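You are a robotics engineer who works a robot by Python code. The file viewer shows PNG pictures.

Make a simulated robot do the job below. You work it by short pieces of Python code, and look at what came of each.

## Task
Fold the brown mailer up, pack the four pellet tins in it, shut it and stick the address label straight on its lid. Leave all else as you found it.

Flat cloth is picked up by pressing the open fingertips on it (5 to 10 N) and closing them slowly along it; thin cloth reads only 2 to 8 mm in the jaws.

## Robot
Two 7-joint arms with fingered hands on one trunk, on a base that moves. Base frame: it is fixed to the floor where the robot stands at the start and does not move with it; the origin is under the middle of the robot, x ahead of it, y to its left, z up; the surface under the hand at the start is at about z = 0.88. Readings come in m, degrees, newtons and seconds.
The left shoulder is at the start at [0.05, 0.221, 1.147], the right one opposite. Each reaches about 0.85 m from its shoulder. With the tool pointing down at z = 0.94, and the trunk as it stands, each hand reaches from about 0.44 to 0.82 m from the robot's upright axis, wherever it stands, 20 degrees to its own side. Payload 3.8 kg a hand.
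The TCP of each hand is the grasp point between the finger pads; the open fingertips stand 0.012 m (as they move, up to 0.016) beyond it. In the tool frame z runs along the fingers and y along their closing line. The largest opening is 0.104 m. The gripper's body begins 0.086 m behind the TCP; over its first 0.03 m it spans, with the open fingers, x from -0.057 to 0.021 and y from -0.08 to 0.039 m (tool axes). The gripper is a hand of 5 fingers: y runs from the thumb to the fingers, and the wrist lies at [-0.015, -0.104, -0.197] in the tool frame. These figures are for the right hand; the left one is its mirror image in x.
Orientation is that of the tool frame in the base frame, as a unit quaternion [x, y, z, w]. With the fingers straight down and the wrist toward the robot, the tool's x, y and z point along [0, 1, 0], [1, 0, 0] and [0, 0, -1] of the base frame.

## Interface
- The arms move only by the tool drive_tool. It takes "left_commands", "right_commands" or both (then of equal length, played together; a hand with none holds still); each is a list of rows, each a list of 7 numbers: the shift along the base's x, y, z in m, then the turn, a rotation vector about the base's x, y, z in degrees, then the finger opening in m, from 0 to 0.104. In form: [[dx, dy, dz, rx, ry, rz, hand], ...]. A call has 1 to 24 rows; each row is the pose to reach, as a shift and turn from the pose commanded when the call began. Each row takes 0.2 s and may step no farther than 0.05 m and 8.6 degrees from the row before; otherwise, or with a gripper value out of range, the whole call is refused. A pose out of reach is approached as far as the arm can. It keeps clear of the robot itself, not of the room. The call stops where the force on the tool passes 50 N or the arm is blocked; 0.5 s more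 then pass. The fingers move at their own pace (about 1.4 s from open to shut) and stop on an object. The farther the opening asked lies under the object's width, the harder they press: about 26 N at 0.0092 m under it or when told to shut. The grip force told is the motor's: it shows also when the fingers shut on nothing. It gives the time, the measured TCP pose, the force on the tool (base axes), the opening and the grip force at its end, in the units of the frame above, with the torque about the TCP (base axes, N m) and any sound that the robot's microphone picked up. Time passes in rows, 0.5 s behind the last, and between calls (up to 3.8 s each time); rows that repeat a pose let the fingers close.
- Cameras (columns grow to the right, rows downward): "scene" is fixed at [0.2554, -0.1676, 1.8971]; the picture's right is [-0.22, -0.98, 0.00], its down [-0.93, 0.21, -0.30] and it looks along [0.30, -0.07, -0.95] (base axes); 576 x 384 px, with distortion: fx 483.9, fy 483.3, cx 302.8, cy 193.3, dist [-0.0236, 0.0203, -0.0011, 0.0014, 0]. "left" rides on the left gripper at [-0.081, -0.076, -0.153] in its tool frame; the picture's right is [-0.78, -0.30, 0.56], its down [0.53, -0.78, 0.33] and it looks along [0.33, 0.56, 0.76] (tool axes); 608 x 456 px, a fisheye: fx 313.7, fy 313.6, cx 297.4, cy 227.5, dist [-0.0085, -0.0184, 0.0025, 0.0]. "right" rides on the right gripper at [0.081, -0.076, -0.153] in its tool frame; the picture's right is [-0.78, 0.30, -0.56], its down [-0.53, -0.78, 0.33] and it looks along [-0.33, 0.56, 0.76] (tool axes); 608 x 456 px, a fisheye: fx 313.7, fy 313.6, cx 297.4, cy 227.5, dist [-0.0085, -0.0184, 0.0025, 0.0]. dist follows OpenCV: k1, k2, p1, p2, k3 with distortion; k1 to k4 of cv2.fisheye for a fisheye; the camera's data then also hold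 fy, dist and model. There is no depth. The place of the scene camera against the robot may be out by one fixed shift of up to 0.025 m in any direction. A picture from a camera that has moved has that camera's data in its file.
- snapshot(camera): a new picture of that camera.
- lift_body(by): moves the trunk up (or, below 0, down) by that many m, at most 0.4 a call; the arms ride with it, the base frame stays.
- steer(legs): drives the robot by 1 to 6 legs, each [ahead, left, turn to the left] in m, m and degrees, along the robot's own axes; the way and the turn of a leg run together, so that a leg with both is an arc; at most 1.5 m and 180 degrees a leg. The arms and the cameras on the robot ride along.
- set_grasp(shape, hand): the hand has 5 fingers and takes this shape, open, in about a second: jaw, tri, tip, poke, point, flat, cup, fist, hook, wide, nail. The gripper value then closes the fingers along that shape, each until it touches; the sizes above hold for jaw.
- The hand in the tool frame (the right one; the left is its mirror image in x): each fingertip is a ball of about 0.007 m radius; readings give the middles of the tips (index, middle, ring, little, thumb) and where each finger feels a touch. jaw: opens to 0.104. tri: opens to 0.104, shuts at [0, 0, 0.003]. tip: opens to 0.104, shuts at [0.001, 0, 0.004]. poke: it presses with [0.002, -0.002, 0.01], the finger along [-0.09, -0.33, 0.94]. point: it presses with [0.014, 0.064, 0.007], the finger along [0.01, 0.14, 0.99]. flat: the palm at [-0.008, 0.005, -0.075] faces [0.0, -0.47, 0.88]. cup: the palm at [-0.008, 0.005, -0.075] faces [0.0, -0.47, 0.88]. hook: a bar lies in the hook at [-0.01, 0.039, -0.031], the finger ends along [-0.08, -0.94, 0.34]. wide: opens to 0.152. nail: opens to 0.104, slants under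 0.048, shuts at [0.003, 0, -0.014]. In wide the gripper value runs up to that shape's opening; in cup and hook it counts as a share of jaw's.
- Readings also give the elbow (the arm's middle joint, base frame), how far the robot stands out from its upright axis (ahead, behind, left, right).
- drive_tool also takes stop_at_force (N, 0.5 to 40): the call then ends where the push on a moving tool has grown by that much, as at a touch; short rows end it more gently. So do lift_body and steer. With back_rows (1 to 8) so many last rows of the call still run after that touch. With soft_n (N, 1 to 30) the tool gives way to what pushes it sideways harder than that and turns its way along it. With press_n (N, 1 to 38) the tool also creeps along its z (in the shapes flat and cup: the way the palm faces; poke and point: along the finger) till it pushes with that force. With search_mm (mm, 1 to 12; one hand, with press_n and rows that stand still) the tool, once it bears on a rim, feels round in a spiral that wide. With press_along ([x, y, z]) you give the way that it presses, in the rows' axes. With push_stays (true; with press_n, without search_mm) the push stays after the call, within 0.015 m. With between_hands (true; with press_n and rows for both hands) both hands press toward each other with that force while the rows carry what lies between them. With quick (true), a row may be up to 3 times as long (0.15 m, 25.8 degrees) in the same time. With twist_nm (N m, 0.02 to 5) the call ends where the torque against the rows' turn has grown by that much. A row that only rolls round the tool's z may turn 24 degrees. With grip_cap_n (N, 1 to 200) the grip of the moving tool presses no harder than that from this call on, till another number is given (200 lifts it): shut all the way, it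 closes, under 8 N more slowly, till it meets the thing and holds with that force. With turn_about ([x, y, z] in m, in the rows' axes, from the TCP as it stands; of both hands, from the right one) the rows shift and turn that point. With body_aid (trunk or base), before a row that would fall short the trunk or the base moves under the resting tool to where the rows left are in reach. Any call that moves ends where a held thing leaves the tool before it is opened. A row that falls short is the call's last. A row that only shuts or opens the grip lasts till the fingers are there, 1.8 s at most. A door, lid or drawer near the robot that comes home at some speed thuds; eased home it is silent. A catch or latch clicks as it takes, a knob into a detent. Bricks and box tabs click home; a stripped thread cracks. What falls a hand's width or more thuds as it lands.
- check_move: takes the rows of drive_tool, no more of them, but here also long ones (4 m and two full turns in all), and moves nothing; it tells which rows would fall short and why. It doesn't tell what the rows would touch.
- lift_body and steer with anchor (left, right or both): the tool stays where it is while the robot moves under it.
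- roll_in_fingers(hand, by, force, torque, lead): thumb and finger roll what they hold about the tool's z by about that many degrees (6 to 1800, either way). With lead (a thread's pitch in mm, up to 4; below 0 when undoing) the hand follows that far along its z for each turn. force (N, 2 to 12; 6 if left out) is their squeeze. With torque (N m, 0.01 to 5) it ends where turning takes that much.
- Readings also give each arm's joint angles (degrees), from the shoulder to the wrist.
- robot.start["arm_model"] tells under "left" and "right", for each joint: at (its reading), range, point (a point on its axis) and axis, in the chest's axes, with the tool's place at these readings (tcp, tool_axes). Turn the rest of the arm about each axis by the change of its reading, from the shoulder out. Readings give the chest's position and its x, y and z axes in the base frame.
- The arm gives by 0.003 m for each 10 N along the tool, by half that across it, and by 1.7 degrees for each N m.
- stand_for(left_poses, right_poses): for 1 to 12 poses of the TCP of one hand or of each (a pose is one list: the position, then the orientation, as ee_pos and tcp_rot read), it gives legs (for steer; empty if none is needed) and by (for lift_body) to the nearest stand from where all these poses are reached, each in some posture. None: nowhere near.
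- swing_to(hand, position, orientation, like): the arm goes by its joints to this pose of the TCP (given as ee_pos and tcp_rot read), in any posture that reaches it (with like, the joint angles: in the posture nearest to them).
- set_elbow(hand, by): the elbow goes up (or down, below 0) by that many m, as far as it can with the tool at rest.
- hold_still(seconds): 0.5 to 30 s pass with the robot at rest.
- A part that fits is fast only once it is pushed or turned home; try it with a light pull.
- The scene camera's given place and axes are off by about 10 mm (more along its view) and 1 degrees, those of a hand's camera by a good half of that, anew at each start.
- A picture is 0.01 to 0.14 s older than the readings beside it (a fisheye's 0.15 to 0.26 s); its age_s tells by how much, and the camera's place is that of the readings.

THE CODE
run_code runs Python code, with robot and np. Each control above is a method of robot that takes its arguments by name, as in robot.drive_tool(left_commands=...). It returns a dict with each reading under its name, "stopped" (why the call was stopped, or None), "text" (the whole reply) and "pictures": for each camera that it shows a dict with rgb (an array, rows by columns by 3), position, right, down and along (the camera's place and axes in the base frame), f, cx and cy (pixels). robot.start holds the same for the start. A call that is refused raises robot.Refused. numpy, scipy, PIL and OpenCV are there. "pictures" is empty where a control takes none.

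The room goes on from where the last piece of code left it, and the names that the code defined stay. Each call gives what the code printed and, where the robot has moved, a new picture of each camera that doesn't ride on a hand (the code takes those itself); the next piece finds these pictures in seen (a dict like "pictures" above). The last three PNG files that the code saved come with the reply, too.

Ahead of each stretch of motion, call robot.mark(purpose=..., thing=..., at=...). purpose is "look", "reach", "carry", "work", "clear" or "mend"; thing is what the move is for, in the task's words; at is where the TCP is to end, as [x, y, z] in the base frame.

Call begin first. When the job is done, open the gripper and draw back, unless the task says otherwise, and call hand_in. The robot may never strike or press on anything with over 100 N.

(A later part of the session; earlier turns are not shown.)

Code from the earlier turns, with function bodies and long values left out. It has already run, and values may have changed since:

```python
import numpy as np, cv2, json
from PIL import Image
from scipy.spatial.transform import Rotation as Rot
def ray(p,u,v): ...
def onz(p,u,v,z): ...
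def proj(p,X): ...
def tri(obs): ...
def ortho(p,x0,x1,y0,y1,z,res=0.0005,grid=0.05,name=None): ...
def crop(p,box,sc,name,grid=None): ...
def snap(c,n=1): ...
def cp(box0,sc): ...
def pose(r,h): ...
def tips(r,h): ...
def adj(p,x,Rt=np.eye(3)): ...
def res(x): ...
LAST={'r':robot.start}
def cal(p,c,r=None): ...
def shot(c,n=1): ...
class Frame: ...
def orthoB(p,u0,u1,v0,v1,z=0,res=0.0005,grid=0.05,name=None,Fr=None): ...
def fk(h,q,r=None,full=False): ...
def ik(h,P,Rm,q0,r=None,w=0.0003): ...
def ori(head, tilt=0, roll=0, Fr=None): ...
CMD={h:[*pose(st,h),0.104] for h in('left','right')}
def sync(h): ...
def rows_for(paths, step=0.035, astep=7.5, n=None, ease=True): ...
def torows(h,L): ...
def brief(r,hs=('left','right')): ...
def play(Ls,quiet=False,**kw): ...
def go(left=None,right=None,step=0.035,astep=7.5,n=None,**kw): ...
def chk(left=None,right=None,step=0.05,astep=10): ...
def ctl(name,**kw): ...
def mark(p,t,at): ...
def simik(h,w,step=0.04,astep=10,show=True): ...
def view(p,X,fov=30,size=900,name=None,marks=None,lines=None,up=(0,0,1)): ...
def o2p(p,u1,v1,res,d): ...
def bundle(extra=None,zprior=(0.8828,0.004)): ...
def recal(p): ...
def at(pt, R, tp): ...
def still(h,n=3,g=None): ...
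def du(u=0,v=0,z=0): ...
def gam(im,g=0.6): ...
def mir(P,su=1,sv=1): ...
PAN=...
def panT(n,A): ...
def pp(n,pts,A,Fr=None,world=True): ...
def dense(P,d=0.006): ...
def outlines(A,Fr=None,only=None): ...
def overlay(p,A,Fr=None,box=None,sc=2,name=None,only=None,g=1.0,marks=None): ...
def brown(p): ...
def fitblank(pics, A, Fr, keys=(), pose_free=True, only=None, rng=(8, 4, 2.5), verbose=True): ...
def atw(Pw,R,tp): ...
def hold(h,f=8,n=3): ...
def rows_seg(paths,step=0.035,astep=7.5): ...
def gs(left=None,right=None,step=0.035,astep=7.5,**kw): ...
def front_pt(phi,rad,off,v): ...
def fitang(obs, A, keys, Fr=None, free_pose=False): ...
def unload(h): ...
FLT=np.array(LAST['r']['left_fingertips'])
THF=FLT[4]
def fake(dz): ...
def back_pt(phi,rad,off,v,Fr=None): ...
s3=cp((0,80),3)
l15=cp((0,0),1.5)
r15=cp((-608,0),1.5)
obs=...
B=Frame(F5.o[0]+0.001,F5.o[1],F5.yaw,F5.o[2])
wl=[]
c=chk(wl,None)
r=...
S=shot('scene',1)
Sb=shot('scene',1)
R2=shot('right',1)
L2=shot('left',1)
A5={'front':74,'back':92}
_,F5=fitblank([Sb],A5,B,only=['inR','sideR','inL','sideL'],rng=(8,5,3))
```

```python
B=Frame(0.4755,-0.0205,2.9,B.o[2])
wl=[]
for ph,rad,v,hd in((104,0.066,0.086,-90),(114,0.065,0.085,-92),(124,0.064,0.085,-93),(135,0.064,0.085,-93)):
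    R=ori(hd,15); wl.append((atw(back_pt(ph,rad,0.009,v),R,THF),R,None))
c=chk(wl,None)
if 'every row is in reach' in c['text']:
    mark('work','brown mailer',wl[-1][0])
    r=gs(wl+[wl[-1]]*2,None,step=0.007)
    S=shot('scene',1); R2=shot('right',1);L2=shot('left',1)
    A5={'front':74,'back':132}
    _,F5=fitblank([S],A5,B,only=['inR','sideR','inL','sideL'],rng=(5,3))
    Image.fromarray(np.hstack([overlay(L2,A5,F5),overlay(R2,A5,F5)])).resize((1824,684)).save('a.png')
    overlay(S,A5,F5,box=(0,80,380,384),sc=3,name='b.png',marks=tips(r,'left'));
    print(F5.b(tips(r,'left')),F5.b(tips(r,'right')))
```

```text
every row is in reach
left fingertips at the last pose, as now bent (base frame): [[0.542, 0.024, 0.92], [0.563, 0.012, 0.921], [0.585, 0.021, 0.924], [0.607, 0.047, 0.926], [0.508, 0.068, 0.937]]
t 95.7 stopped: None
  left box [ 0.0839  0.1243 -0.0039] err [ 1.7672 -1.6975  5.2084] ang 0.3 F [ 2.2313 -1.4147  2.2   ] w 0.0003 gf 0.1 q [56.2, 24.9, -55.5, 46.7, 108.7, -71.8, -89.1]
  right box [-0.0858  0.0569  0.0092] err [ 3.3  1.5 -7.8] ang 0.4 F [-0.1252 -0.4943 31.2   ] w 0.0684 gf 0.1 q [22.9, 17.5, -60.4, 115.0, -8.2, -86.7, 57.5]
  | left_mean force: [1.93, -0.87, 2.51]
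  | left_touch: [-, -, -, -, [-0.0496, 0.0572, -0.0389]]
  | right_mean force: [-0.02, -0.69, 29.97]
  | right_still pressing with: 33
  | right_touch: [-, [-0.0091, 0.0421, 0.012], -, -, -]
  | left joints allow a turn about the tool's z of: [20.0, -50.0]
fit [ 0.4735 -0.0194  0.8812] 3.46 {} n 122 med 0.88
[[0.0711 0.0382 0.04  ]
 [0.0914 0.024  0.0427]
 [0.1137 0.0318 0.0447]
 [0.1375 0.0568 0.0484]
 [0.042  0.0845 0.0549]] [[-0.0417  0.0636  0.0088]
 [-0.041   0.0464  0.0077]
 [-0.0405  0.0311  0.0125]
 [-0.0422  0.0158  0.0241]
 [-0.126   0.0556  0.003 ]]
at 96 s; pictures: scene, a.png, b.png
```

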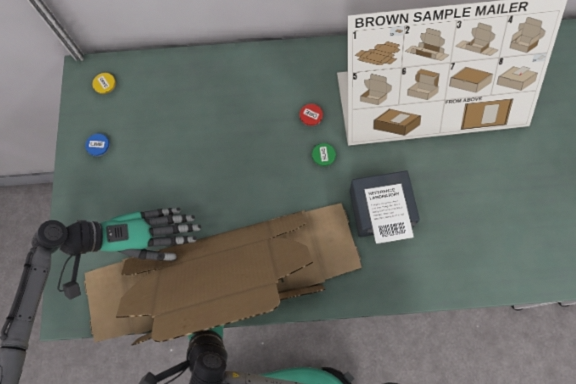

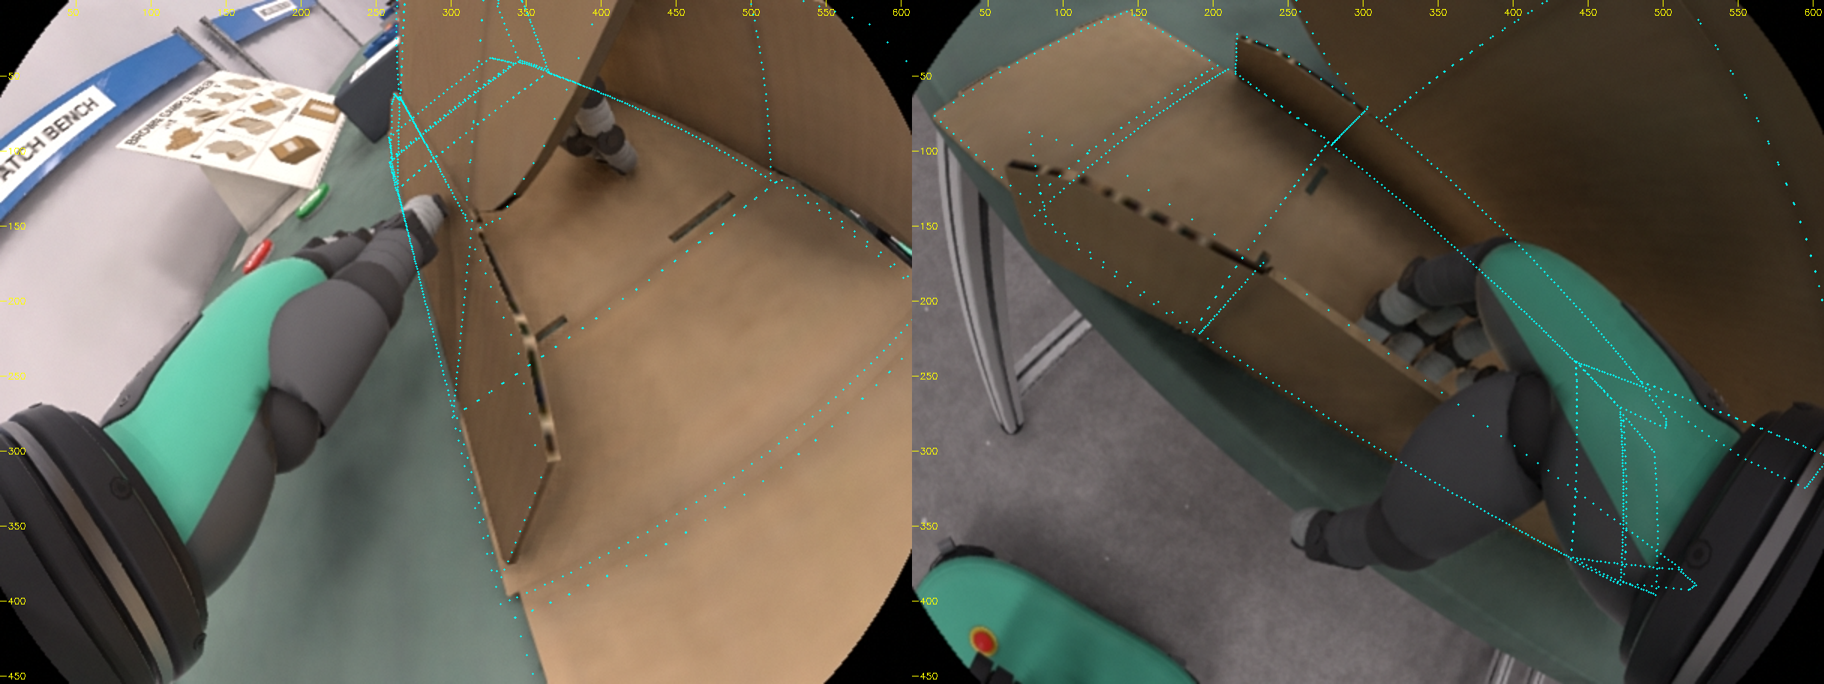

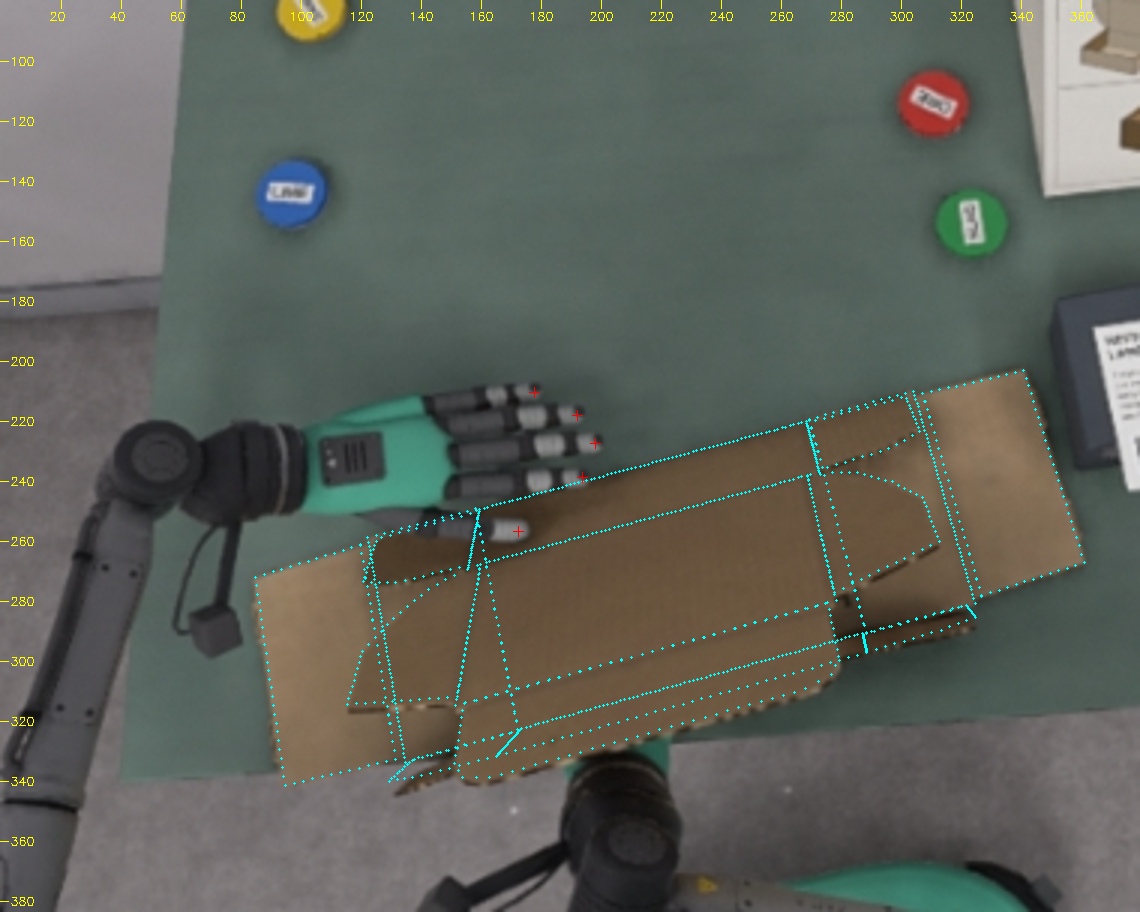

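```python
B=Frame(0.4735,-0.0194,3.4,B.o[2])
d=back_pt(137.5,0.064,0.009,0.085)-back_pt(132,0.064,0.009,0.085)
mark('work','brown mailer',CMD['left'][0]+d)
r=gs([(CMD['left'][0]+d,None,None)]*2,None,step=0.004)
sync('left')
wl=[]
for ph,rad,v,hd in((122,0.064,0.087,-92),(105,0.064,0.092,-90),(88,0.064,0.10,-86),(72,0.062,0.108,-82)):
    R=ori(hd,15); wl.append((atw(back_pt(ph,rad,0.009,v),R,THF),R,None))
R=ori(-78,15)
wl+=[(atw(B.w(0.121,0.135,0.054),R,THF),R,None),(atw(B.w(0.116,0.215,0.056),R,THF),R,None)]
c=chk(wl,None)
if 'every row is in reach' in c['text']:
    mark('clear','brown mailer',wl[-1][0])
    r=gs(wl,None,step=0.018)
    snap('scene'); S=shot('scene',1); R2=shot('right',1);L2=shot('left',1)
    A5={'front':74,'back':66}
    _,F5=fitblank([S],A5,B,only=['inR','sideR','inL','sideL'],rng=(5,3))
    Image.fromarray(np.hstack([overlay(L2,A5,F5),overlay(R2,A5,F5)])).resize((1824,684)).save('a.png')
    overlay(S,A5,F5,box=(0,80,380,384),sc=3,name='b.png',marks=tips(r,'left'));
    print(F5.b(tips(r,'left')))
```

```text
t 96.7 stopped: None
  left box [ 0.0809  0.1227 -0.0078] err [ 0.7279 -1.4028  5.0186] ang 0.5 F [1.3274 0.422  0.9   ] w 0.0003 gf 0.0 q [55.2, 25.4, -55.4, 48.0, 108.6, -71.3, -89.2]
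  right box [-0.0833  0.0567  0.0091] err [ 3.4  1.8 -7.9] ang 0.4 F [ 0.0761 -0.4052 31.2   ] w 0.0682 gf 0.1 q [22.9, 17.5, -60.4, 115.0, -8.3, -86.7, 57.5]
  | left_touch: [-, -, -, -, [-0.0412, 0.0609, -0.0401]]
  | right_still pressing with: 33
  | right_touch: [-, [-0.0083, 0.0422, 0.011], -, -, -]
  | left joints allow a turn about the tool's z of: [20.0, -50.0]
left hand would fall short: row 4 (row 4: the arm is stretched; short by 0.047 m and 0.0 degrees; the last pose is in reach with the trunk moved by -0.1 m; with body_aid the robot looks for a place from which the rows are in reach)
left fingertips at the last pose, as now bent (base frame): [[0.617, 0.171, 0.918], [0.641, 0.164, 0.919], [0.659, 0.178, 0.922], [0.674, 0.21, 0.924], [0.583, 0.204, 0.934]]
at 97 s; pictures: scene
```

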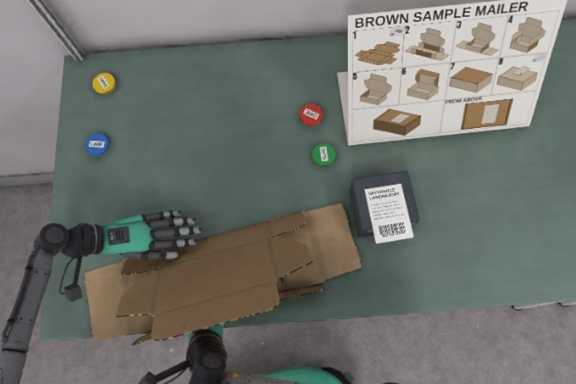

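```python
def simseg(h,w,rr=None):
    q=LAST['r'][h+'_joint angles']
    for P,R,g in w:
        q,e,a=ik(h,P,R,q,rr); pts=fk(h,q,rr,full=True)[2]; print(B.b(P).round(3),q.round(0),'%.4f %.1f'%(e,a),'elb',pts[3].round(3),'ws %.3f'%np.linalg.norm(pts[5]-pts[1]))
simseg('left',wl)
wl=[]
for ph,rad,v,hd,tl in((122,0.064,0.087,-90,13),(105,0.064,0.092,-86,10),(88,0.064,0.10,-81,7),(72,0.062,0.108,-76,4)):
    R=ori(hd,tl); wl.append((atw(back_pt(ph,rad,0.009,v),R,THF),R,None))
R=ori(-72,0)
wl+=[(atw(B.w(0.121,0.135,0.060),R,THF),R,None),(atw(B.w(0.112,0.205,0.066),R,THF),R,None)]
simseg('left',wl); c=chk(wl,None,step=0.02); print(B.b(wl[-1][0]+FLT@R.T))
```

```text
[ 0.094  0.129 -0.002] [ 57.  24. -55.  44. 108. -72. -89.] 0.0000 0.0 elb [0.255 0.318 1.119] ws 0.597
[0.111 0.135 0.003] [ 60.  22. -55.  38. 109. -73. -91.] 0.0000 0.0 elb [0.264 0.307 1.128] ws 0.606
[0.127 0.146 0.003] [ 61.  20. -54.  33. 109. -71. -91.] 0.0000 0.0 elb [0.269 0.301 1.133] ws 0.612
[ 0.14   0.156 -0.005] [ 62.  18. -54.  26. 109. -70. -93.] 0.0000 0.0 elb [0.274 0.291 1.137] ws 0.617
[ 0.151  0.186 -0.007] [ 64.  18. -52.  20. 110. -70. -95.] 0.0000 0.0 elb [0.277 0.291 1.144] ws 0.621
[ 0.146  0.266 -0.005] [  67.   21.  -51.   11.  111.  -77. -103.] 0.0030 1.0 elb [0.279 0.307 1.159] ws 0.623
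[ 0.093  0.132 -0.   ] [ 57.  27. -56.  50. 107. -69. -84.] 0.0000 0.0 elb [0.249 0.33  1.118] ws 0.588
[0.108 0.143 0.007] [ 58.  27. -57.  50. 104. -68. -80.] 0.0000 0.0 elb [0.253 0.333 1.126] ws 0.588
[0.122 0.157 0.009] [ 60.  28. -58.  49. 102. -65. -74.] 0.0000 0.0 elb [0.255 0.335 1.132] ws 0.588
[0.132 0.17  0.005] [ 61.  28. -60.  49.  99. -63. -69.] 0.0000 0.0 elb [0.256 0.336 1.136] ws 0.590
[0.141 0.202 0.012] [ 63.  30. -61.  48.  96. -64. -65.] 0.0000 0.0 elb [0.258 0.344 1.146] ws 0.590
[0.132 0.272 0.018] [ 62.  37. -59.  49.  99. -67. -71.] 0.0000 0.0 elb [0.24  0.376 1.15 ] ws 0.589
every row is in reach
left fingertips at the last pose, as now bent (base frame): [[0.614, 0.17, 0.918], [0.639, 0.166, 0.916], [0.656, 0.181, 0.921], [0.668, 0.212, 0.93], [0.58, 0.194, 0.944]]
[[0.1498 0.1813 0.0381]
 [0.1758 0.1747 0.0388]
 [0.1933 0.1899 0.0422]
 [0.2057 0.2192 0.051 ]
 [0.112  0.205  0.066 ]]
at 97 s; pictures: scene
```

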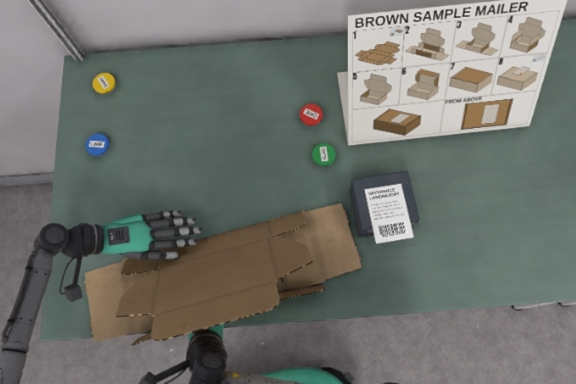

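```python
mark('clear','brown mailer',wl[-1][0])
r=gs(wl,None,step=0.018)
snap('scene'); S=shot('scene',1); R2=shot('right',1);L2=shot('left',1)
A5={'front':74,'back':66}
_,F5=fitblank([S],A5,B,only=['inR','sideR','inL','sideL'],rng=(5,3))
def both(A,Fr=None,name='a.png',only=None):
    Image.fromarray(np.hstack([overlay(L2,A,Fr,only=only),overlay(R2,A,Fr,only=only)])).resize((1824,684)).save(name)
both(A5,F5)
overlay(S,A5,F5,box=(0,80,380,384),sc=3,name='b.png',marks=tips(r,'left'));
print(F5.b(tips(r,'left')))
```

```text
t 100.5 stopped: None
  left box [0.1339 0.2738 0.0158] err [ 1.5862  1.9242 -2.7364] ang 0.3 F [-0.1819  0.3113  0.5   ] w 0.0003 gf 0.1 q [63.2, 36.6, -61.5, 47.3, 101.5, -67.1, -72.1]
  right box [-0.0838  0.0564  0.0093] err [ 2.9  1.4 -7.7] ang 0.4 F [-1.9738 -1.185  32.4   ] w 0.0686 gf 0.1 q [22.9, 17.4, -60.4, 115.1, -8.3, -86.9, 57.5]
  | right_still pressing with: 33
  | right_touch: [-, [-0.0089, 0.0419, 0.0118], -, -, -]
  | left joints allow a turn about the tool's z of: [10.0, -170.0]
fit [ 0.4735 -0.0196  0.8812] 3.40 {} n 104 med 0.93
[[0.1515 0.1817 0.0369]
 [0.1761 0.1756 0.0348]
 [0.1943 0.19   0.0392]
 [0.2081 0.2214 0.0486]
 [0.1129 0.2079 0.0626]]
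at 101 s; pictures: scene, a.png, b.png
```

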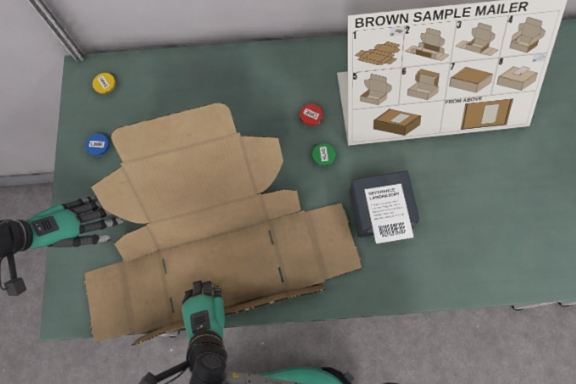

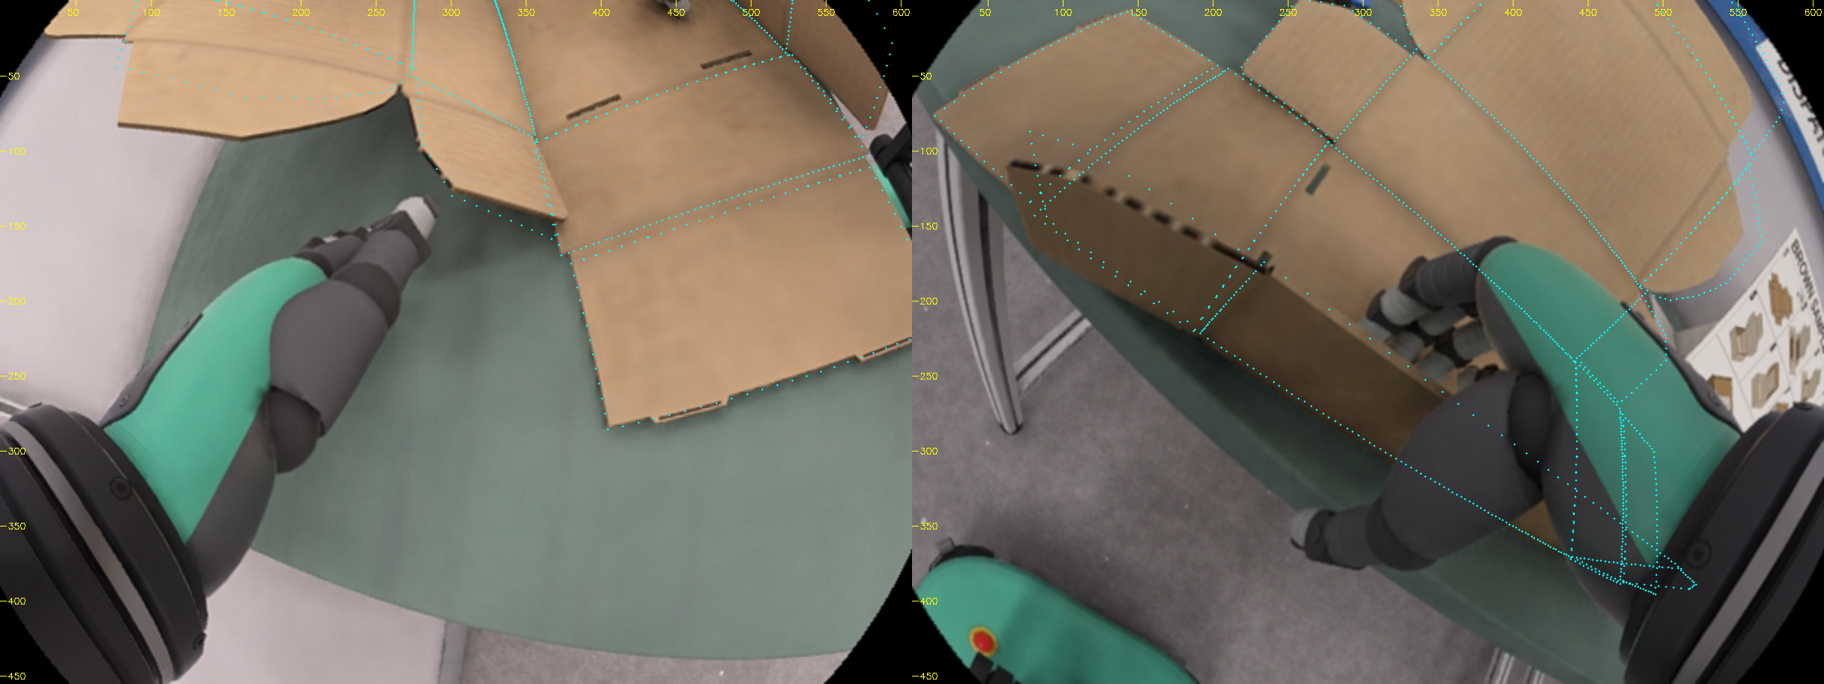

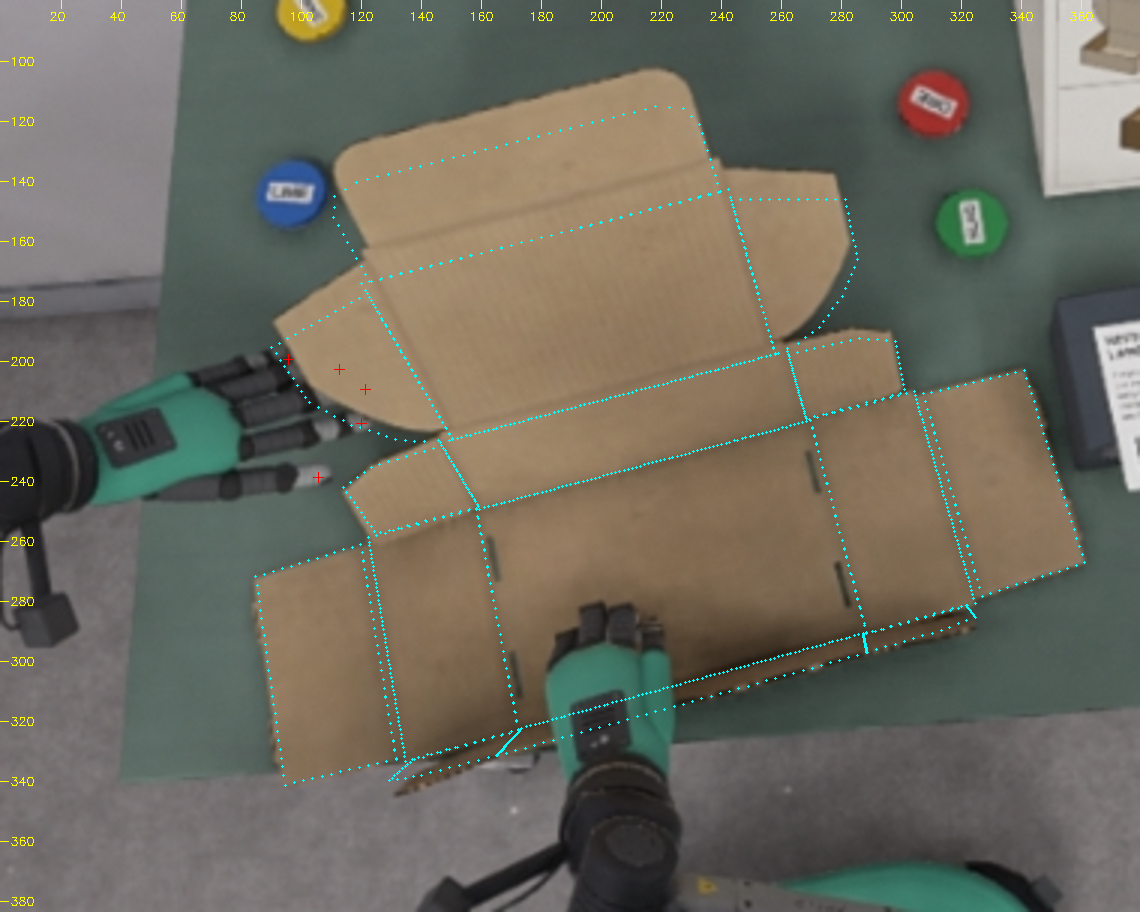

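```python
B=Frame(0.4735,-0.0195,3.4,B.o[2]); sync('left')
def ear_pt(wall,side,phi,e,rr=0.035,s=0.05,off=0.009,Fr=None):
    su=1 if wall=='back' else -1; sv=1 if side=='L' else -1; a=np.radians(phi); e=np.radians(e)
    h=np.array([su*(0.079+rr*np.cos(a)),sv*0.121,rr*np.sin(a)]); n=np.array([-su*np.sin(a),0,np.cos(a)]); vv=np.array([0,sv,0.])
    return (Fr or B).w(h+s*(vv*np.cos(e)+n*np.sin(e))+off*(vv*np.sin(e)-n*np.cos(e)))
wl=[]
for e,ph,s_,hd in((-15,64,0.056,-73),(10,68,0.054,-74),(35,68,0.052,-74),(60,66,0.05,-73),(80,63,0.05,-72),(100,60,0.05,-70),(116,58,0.05,-68),(132,56,0.05,-66)):
    R=ori(hd,0); wl.append((atw(ear_pt('back','L',ph,e,0.036,s_),R,FLT[1]),R,None))
simseg('left',wl); c=chk(wl,None,step=0.02); print(B.b(wl[-1][0]+FLT@R.T))
if 'every row is in reach' in c['text']:
    mark('work','brown mailer',wl[-1][0])
    r=gs(wl+[wl[-1]],None,step=0.015)
    snap('scene'); S=shot('scene',1); R2=shot('right',1);L2=shot('left',1)
    A5={'front':74,'back':58,'earBL':128}
    both(A5,only=['back','earBL','base'])
    overlay(S,A5,box=(0,80,380,384),sc=3,name='b.png',marks=tips(r,'left'));
```

```text
[0.074 0.271 0.002] [ 55.  50. -62.  71. 102. -60. -64.] 0.0000 0.0 elb [0.193 0.426 1.146] ws 0.540
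[0.052 0.274 0.013] [ 53.  55. -62.  78. 102. -60. -62.] 0.0000 0.0 elb [0.175 0.443 1.153] ws 0.519
[0.031 0.268 0.021] [ 52.  58. -62.  86. 102. -58. -58.] 0.0000 0.0 elb [0.161 0.455 1.16 ] ws 0.496
[0.016 0.252 0.028] [ 51.  61. -62.  92. 100. -56. -53.] 0.0000 0.0 elb [0.153 0.462 1.164] ws 0.475
[0.009 0.236 0.033] [ 51.  61. -63.  95.  97. -55. -48.] 0.0000 0.0 elb [0.153 0.463 1.165] ws 0.462
[0.006 0.217 0.036] [ 52.  60. -64.  98.  93. -53. -41.] 0.0000 0.0 elb [0.156 0.46  1.164] ws 0.452
[0.006 0.201 0.036] [ 52.  59. -65.  99.  90. -52. -36.] 0.0000 0.0 elb [0.161 0.456 1.161] ws 0.447
[0.01  0.186 0.034] [ 53.  57. -65.  99.  86. -51. -31.] 0.0000 0.0 elb [0.168 0.45  1.157] ws 0.447
every row is in reach
left fingertips at the last pose, as now bent (base frame): [[0.506, 0.078, 0.936], [0.53, 0.077, 0.934], [0.546, 0.094, 0.939], [0.555, 0.127, 0.948], [0.463, 0.097, 0.962]]
[[ 0.0368  0.0981  0.0533]
 [ 0.0633  0.0942  0.054 ]
 [ 0.0791  0.1111  0.0574]
 [ 0.0884  0.1416  0.0662]
 [-0.0033  0.1177  0.0812]]
t 105.0 stopped: None
  left box [0.0083 0.1865 0.0341] err [-1.5313  0.0159  0.3727] ang 0.4 F [-0.1819  0.3113  0.4   ] w 0.0962 gf 0.1 q [51.6, 56.6, -64.1, 99.5, 85.6, -51.3, -30.2]
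  right box [-0.0852  0.0558  0.0091] err [ 1.5  0.6 -7.9] ang 0.6 F [-2.3029 -1.6664 33.    ] w 0.0685 gf 0.0 q [22.8, 17.5, -60.6, 114.9, -8.7, -86.6, 57.8]
  | left_touch: [-, [0.0143, 0.1149, -0.0207], -, -, -]
  | right_still pressing with: 33
  | right_touch: [-, [-0.0095, 0.0425, 0.0118], -, -, -]
  | left joints allow a turn about the tool's z of: [150.0, -180.0]
at 105 s; pictures: scene, a.png, b.png
```

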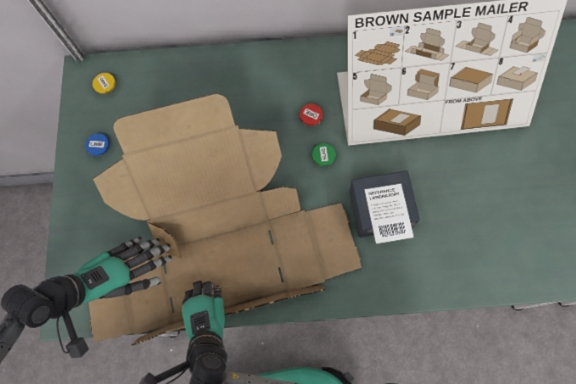

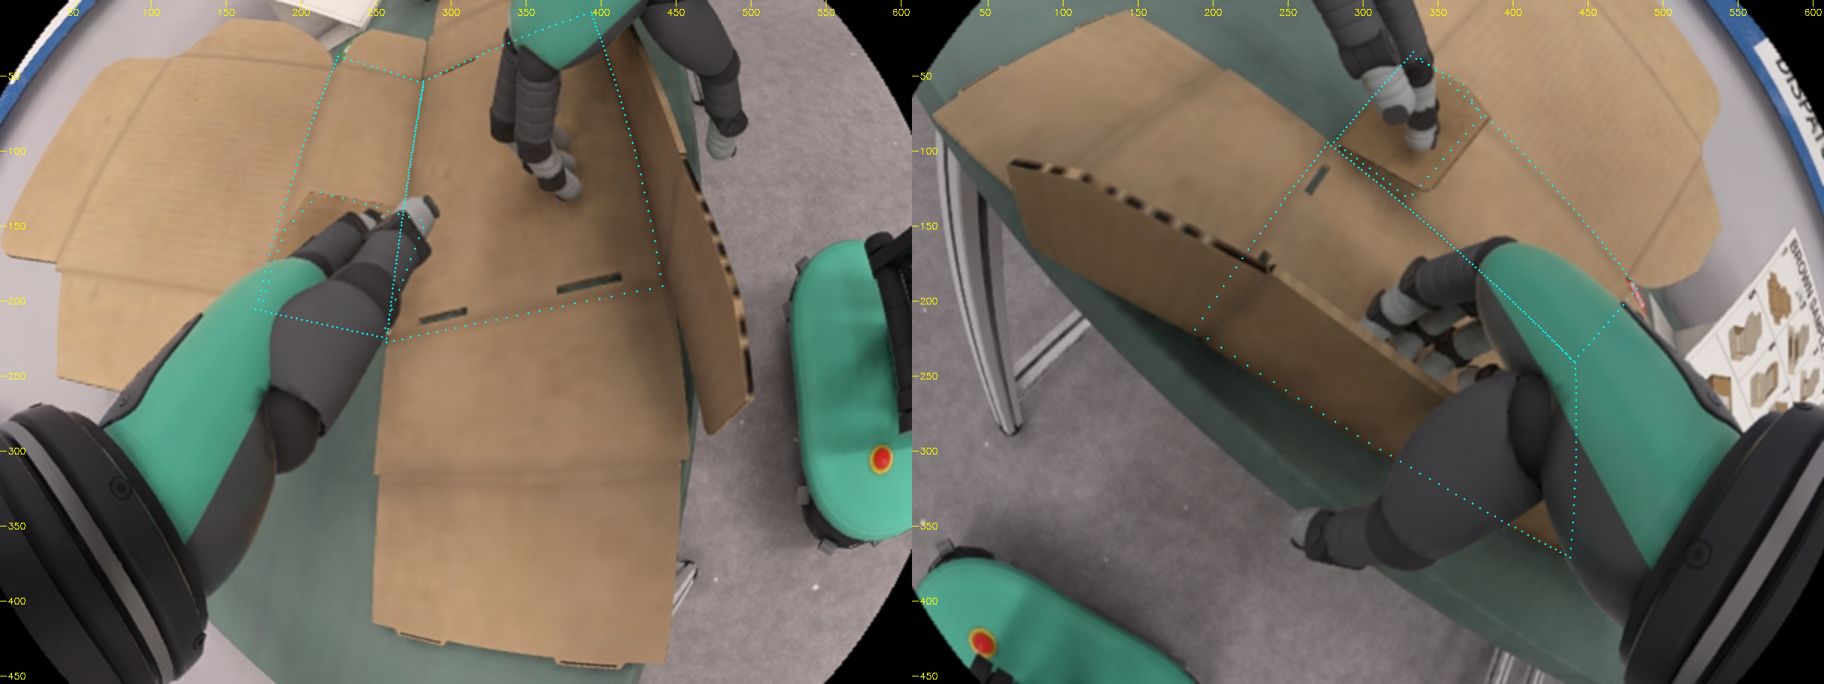

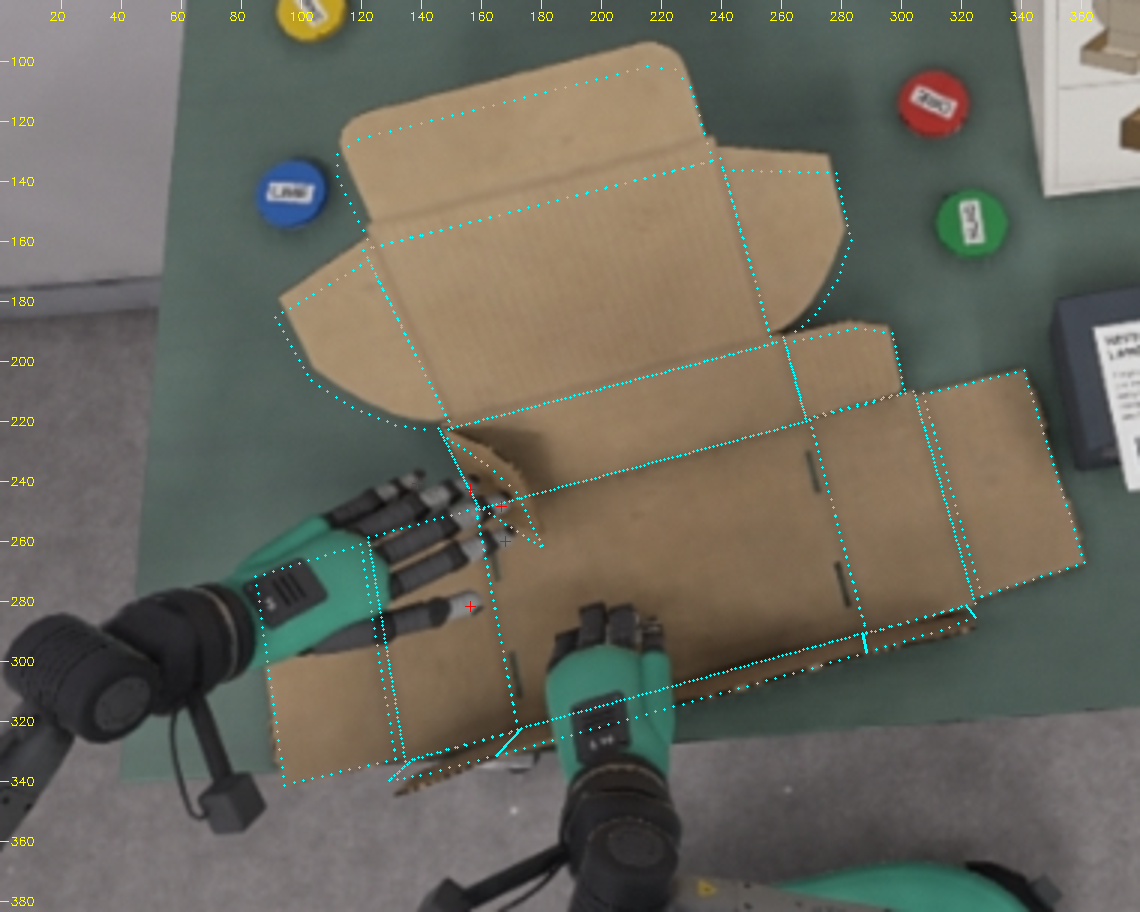

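```python
unload('right'); sync('left'); CMD['right'][2]=0.072
R1_=ori(-76,0); R2_=ori(-88,0); R3_=ori(-95,0)
wl=[(atw(B.w(0.035,0.175,0.056),R1_,FLT[1]),R1_,None),(atw(B.w(-0.05,0.222,0.048),R2_,FLT[1]),R2_,None),(atw(B.w(-0.135,0.218,0.042),R3_,FLT[1]),R3_,None),(atw(B.w(-0.138,0.182,0.040),R3_,FLT[1]),R3_,None)]
wr=[(B.w(-0.084,0.054,0.026),ori(0,4),0.074),(B.w(-0.087,0.015,0.034),ori(0,10),0.074),(B.w(-0.088,-0.025,0.034),ori(0,14),0.06),(front_pt(74,0.035,-0.002,-0.025),ori(0,15),0.035)]
simseg('left',wl); c=chk(wl,wr,step=0.02)
if 'every row is in reach' in c['text']:
    mark('reach','brown mailer',wl[-1][0])
    r=gs(wl,wr,step=[0.02,0.025,0.025,0.015])
    snap('scene'); S=shot('scene',1); R2=shot('right',1);L2=shot('left',1)
    A5={'front':74,'back':61,'earBL':68,'earFL':-9}
    _,F5=fitblank([S],A5,B,only=['inR','sideR','inL','sideL'],rng=(5,3))
    both(A5,F5)
    overlay(S,A5,F5,box=(0,80,380,384),sc=3,name='b.png',marks=tips(r,'left'));
```

```text
[-0.002  0.275  0.036] [ 48.  64. -59.  94. 103. -58. -58.] 0.0000 0.0 elb [0.135 0.474 1.171] ws 0.467
[-0.065  0.328  0.028] [ 42.  76. -58.  99. 114. -62. -77.] 0.0000 0.0 elb [0.092 0.499 1.2  ] ws 0.448
[-0.137  0.325  0.022] [ 37.  86. -61. 112. 117. -56. -84.] 0.0000 0.0 elb [0.056 0.511 1.235] ws 0.399
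[-0.14   0.289  0.02 ] [ 38.  83. -62. 115. 112. -55. -77.] 0.0000 0.0 elb [0.066 0.508 1.223] ws 0.384
every row is in reach
left fingertips at the last pose, as now bent (base frame): [[0.303, 0.164, 0.925], [0.325, 0.152, 0.921], [0.347, 0.16, 0.924], [0.371, 0.184, 0.934], [0.276, 0.203, 0.948]]
right fingertips at the last pose, as now bent (base frame): [[0.428, -0.042, 0.919], [0.43, -0.059, 0.919], [0.429, -0.075, 0.922], [0.428, -0.09, 0.934], [0.345, -0.053, 0.903]]
t 109.1 stopped: None
  left box [-0.1379  0.2872  0.019 ] err [ 2.2867 -1.2723 -0.7364] ang 0.2 F [-0.1058 -0.0939 -0.1   ] w 0.0962 gf 0.1 q [36.6, 83.2, -60.3, 115.5, 111.6, -54.7, -76.6]
  right box [-0.0881 -0.026   0.033 ] err [-1.3105 -1.1007 -1.2318] ang 4.0 F [ 0.1819 -0.3113 -0.4   ] w 0.0341 gf 0.0 q [17.0, 33.7, -54.8, 129.4, -9.1, -82.0, 59.2]
  | left joints allow a turn about the tool's z of: [140.0, -40.0]
  | right joints allow a turn about the tool's z of: [70.0, -260.0]
fit [ 0.474  -0.0203  0.8812] 3.59 {} n 108 med 0.84
at 109 s; pictures: scene, a.png, b.png
```

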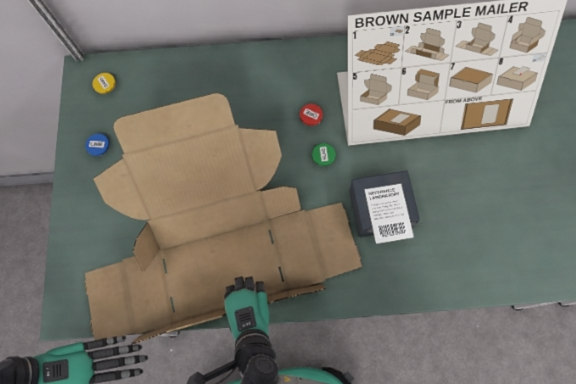

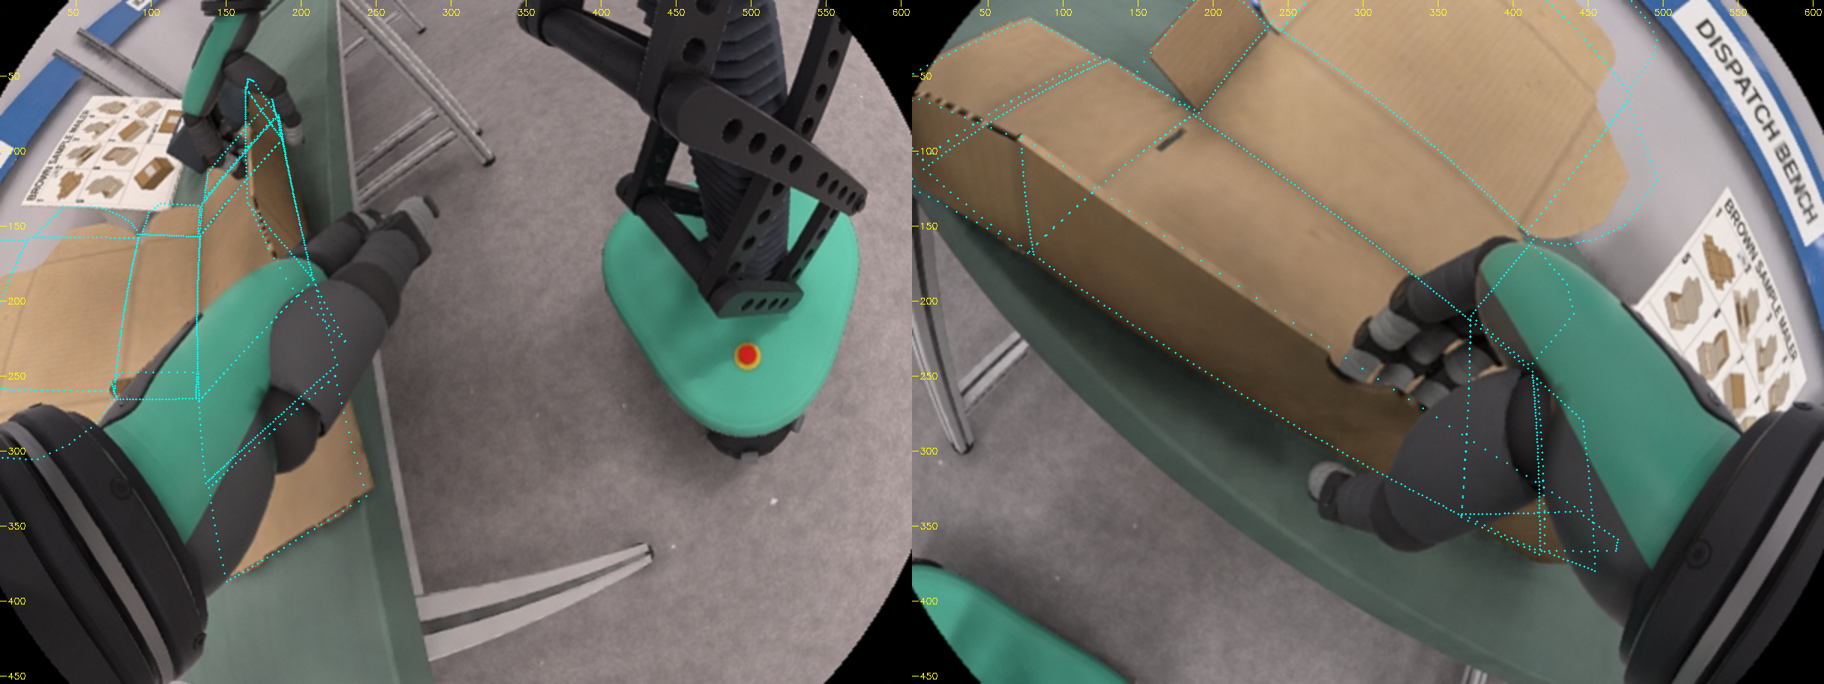

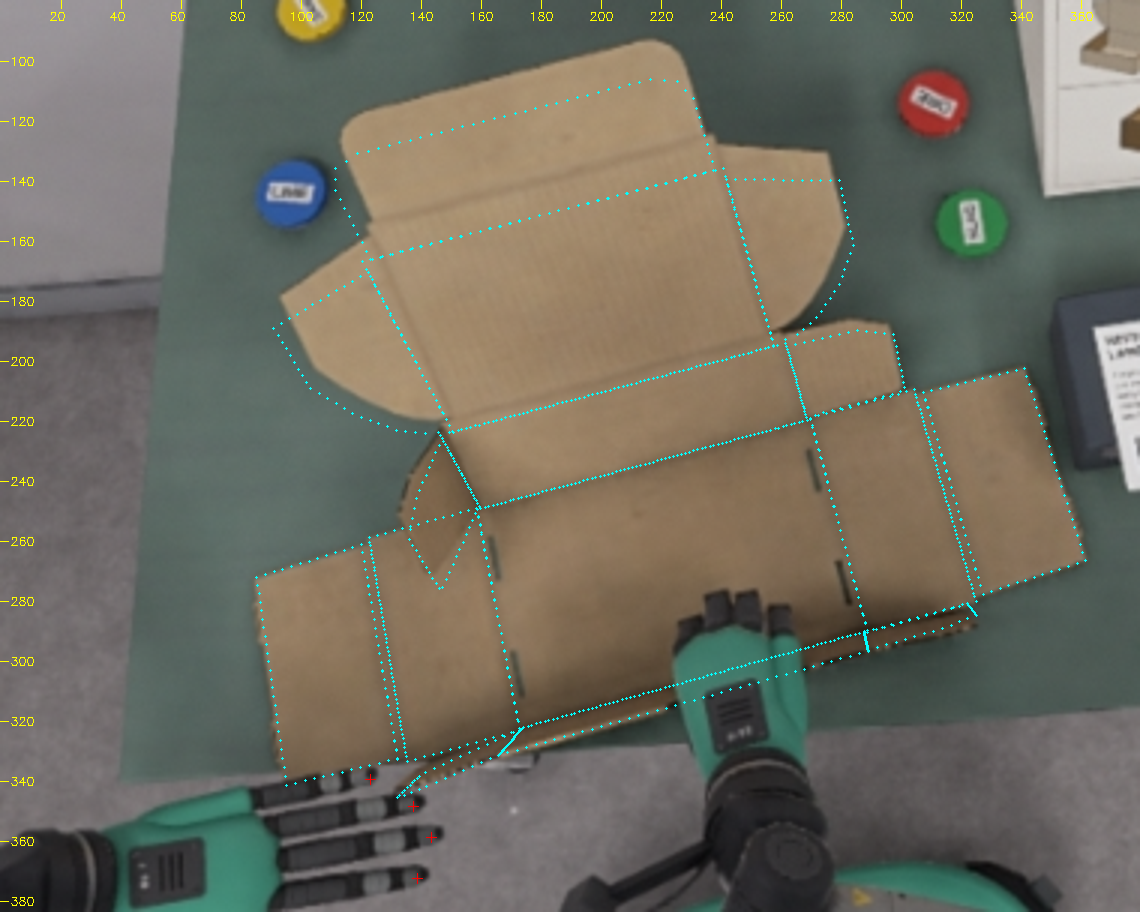

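```python
B=Frame(0.474,-0.0200,3.5,B.o[2])
sync('right'); print(np.degrees(Rot.from_matrix(B.R.T@CMD['right'][1]@ori(0,15).T@B.R).as_rotvec()))
mark('work','brown mailer',front_pt(74,0.035,-0.002,-0.025))
r=gs(None,[(front_pt(74,0.036,-0.002,-0.025),ori(0,15),0.016)],astep=2.5,quiet=True)
r=play(still('right',1,0.0),grip_cap_n=26)
r=hold('right',12,4)
print(r['right_fingertips'])
sync('left')
wl=[]
for e,s_,hd in((-22,0.056,-95),(5,0.054,-95),(30,0.052,-96),(55,0.05,-97),(78,0.05,-98),(98,0.05,-99),(116,0.05,-100),(133,0.05,-100)):
    R=ori(hd,0); wl.append((atw(ear_pt('front','L',75,e,0.036,s_),R,FLT[1]),R,None))
simseg('left',wl); c=chk(wl,None,step=0.02); print(B.b(wl[-1][0]+FLT@R.T))
```

```text
[0.1057 3.9543 0.3417]
t 111.3 stopped: None
  left box [-0.138   0.288   0.0188] err [ 2.1867 -1.2723 -0.9364] ang 0.2 F [ 0.0815 -0.3055  0.7   ] w 0.0962 gf 0.0 q [36.6, 83.2, -60.3, 115.4, 111.7, -54.7, -76.6]
  right box [-0.0879 -0.0253  0.0359] err [-0.8881 -0.3354  0.7069] ang 0.4 F [-0.2262  1.2161  0.7   ] w 0.0015 gf 25.9 q [15.7, 34.5, -56.2, 129.9, -15.0, -79.8, 61.5]
  | left_mean force: [0.11, 0.06, -0.1]
  | right_mean force: [-0.01, 0.09, -0.02]
  | right_touch: [[0.0061, 0.0001, 0.0048], [-0.0112, 0.0006, 0.0028], [-0.028, 0.0003, -0.0002], [-0.0435, -0.0007, -0.0114], [0.0003, -0.0026, 0.002]]
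  | right joints allow a turn about the tool's z of: [70.0, -280.0]
t 112.2 stopped: None
  left box [-0.1398  0.2882  0.0197] err [ 0.3867 -1.1723 -0.0364] ang 0.1 F [0.1181 0.2933 0.    ] w 0.0962 gf 0.1 q [36.6, 83.2, -60.4, 115.4, 111.6, -54.7, -76.6]
  right box [-0.0888 -0.0246  0.0332] err [-1.7881  0.2646 -1.9931] ang 0.9 F [-2.3363 -2.1614 12.8   ] w 0.0001 gf 26.1 q [15.2, 34.5, -56.5, 129.4, -16.2, -78.9, 62.0]
  | left_mean force: [-0.03, -0.21, 0.12]
  | right_mean force: [-0.68, -1.42, 7.56]
  | right_still pressing with: 12
  | right_touch: [[0.0065, 0.0027, 0.0041], [-0.0096, -0.0002, 0.0032], [-0.028, -0.0026, 0.0006], -, [0.0018, -0.0017, 0.0013]]
  | right joints allow a turn about the tool's z of: [80.0, -280.0]
[[0.0075, 0.0064, 0.0038], [-0.0091, 0.0049, 0.0021], [-0.0265, 0.0031, -0.0005], [-0.0414, 0.0021, -0.013], [0.0009, -0.006, 0.0011]]
[-0.119  0.276  0.007] [ 38.  77. -61. 110. 109. -56. -75.] 0.0000 0.0 elb [0.084 0.5   1.198] ws 0.403
[-0.095  0.282  0.013] [ 41.  74. -60. 106. 109. -60. -76.] 0.0000 0.0 elb [0.096 0.494 1.19 ] ws 0.423
[-0.071  0.277  0.019] [ 44.  69. -60. 101. 108. -64. -76.] 0.0000 0.0 elb [0.114 0.485 1.178] ws 0.442
[-0.052  0.264  0.024] [ 46.  65. -60.  97. 107. -67. -75.] 0.0000 0.0 elb [0.132 0.474 1.168] ws 0.456
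[-0.039  0.247  0.027] [ 49.  61. -60.  95. 105. -69. -74.] 0.0000 0.0 elb [0.148 0.464 1.16 ] ws 0.465
[-0.034  0.229  0.028] [ 50.  58. -61.  94. 104. -69. -73.] 0.0000 0.0 elb [0.16  0.455 1.155] ws 0.468
[-0.034  0.214  0.027] [ 51.  56. -62.  94. 103. -69. -72.] 0.0000 0.0 elb [0.167 0.448 1.151] ws 0.468
[-0.04   0.2    0.026] [ 51.  55. -62.  95. 101. -68. -69.] 0.0000 0.0 elb [0.168 0.446 1.148] ws 0.462
every row is in reach
left fingertips at the last pose, as now bent (base frame): [[0.4, 0.083, 0.93], [0.422, 0.071, 0.926], [0.443, 0.077, 0.93], [0.468, 0.098, 0.939], [0.377, 0.125, 0.954]]
[[-0.0669  0.1115  0.0451]
 [-0.0471  0.0935  0.0458]
 [-0.0245  0.0986  0.0492]
 [ 0.0002  0.1188  0.058 ]
 [-0.0892  0.1502  0.073 ]]
at 112 s; pictures: scene
```

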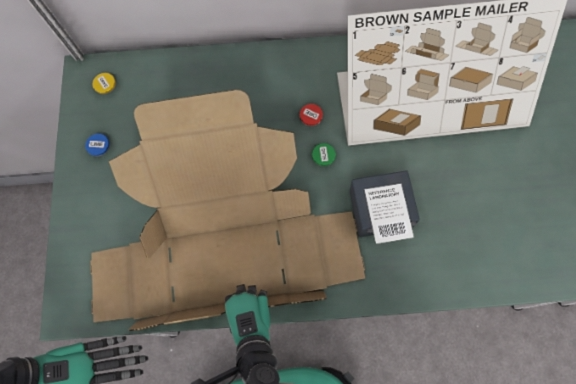

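```python
def look(A,Fr=None,fit=True,only=('inR','sideR','inL','sideL'),rng=(8,5,3),show=None,box=(0,80,420,384)):
    global S,L2,R2
    snap('scene'); S=shot('scene',1); R2=shot('right',1); L2=shot('left',1); Fr=Fr or B
    if fit: _,Fr=fitblank([S],A,Fr,only=only,rng=rng)
    both(A,Fr,only=show); overlay(S,A,Fr,box=box,sc=3,name='b.png',only=show)
    return Fr
A5={'front':74,'back':56,'earBL':62,'earFL':-9}
F5=look(A5,Frame(0.477,-0.029,-3,B.o[2]),rng=(10,6,3))
print(F5.w(0.0734,-0.2865,0),F5.b(LAST['r']['right_ee_pos']))
```

```text
fit [ 0.4815 -0.0273  0.8812] -2.88 {} n 113 med 0.56
[ 0.5404 -0.3172  0.8812] [-0.0933 -0.0274  0.0332]
at 112 s; pictures: a.png, b.png
```

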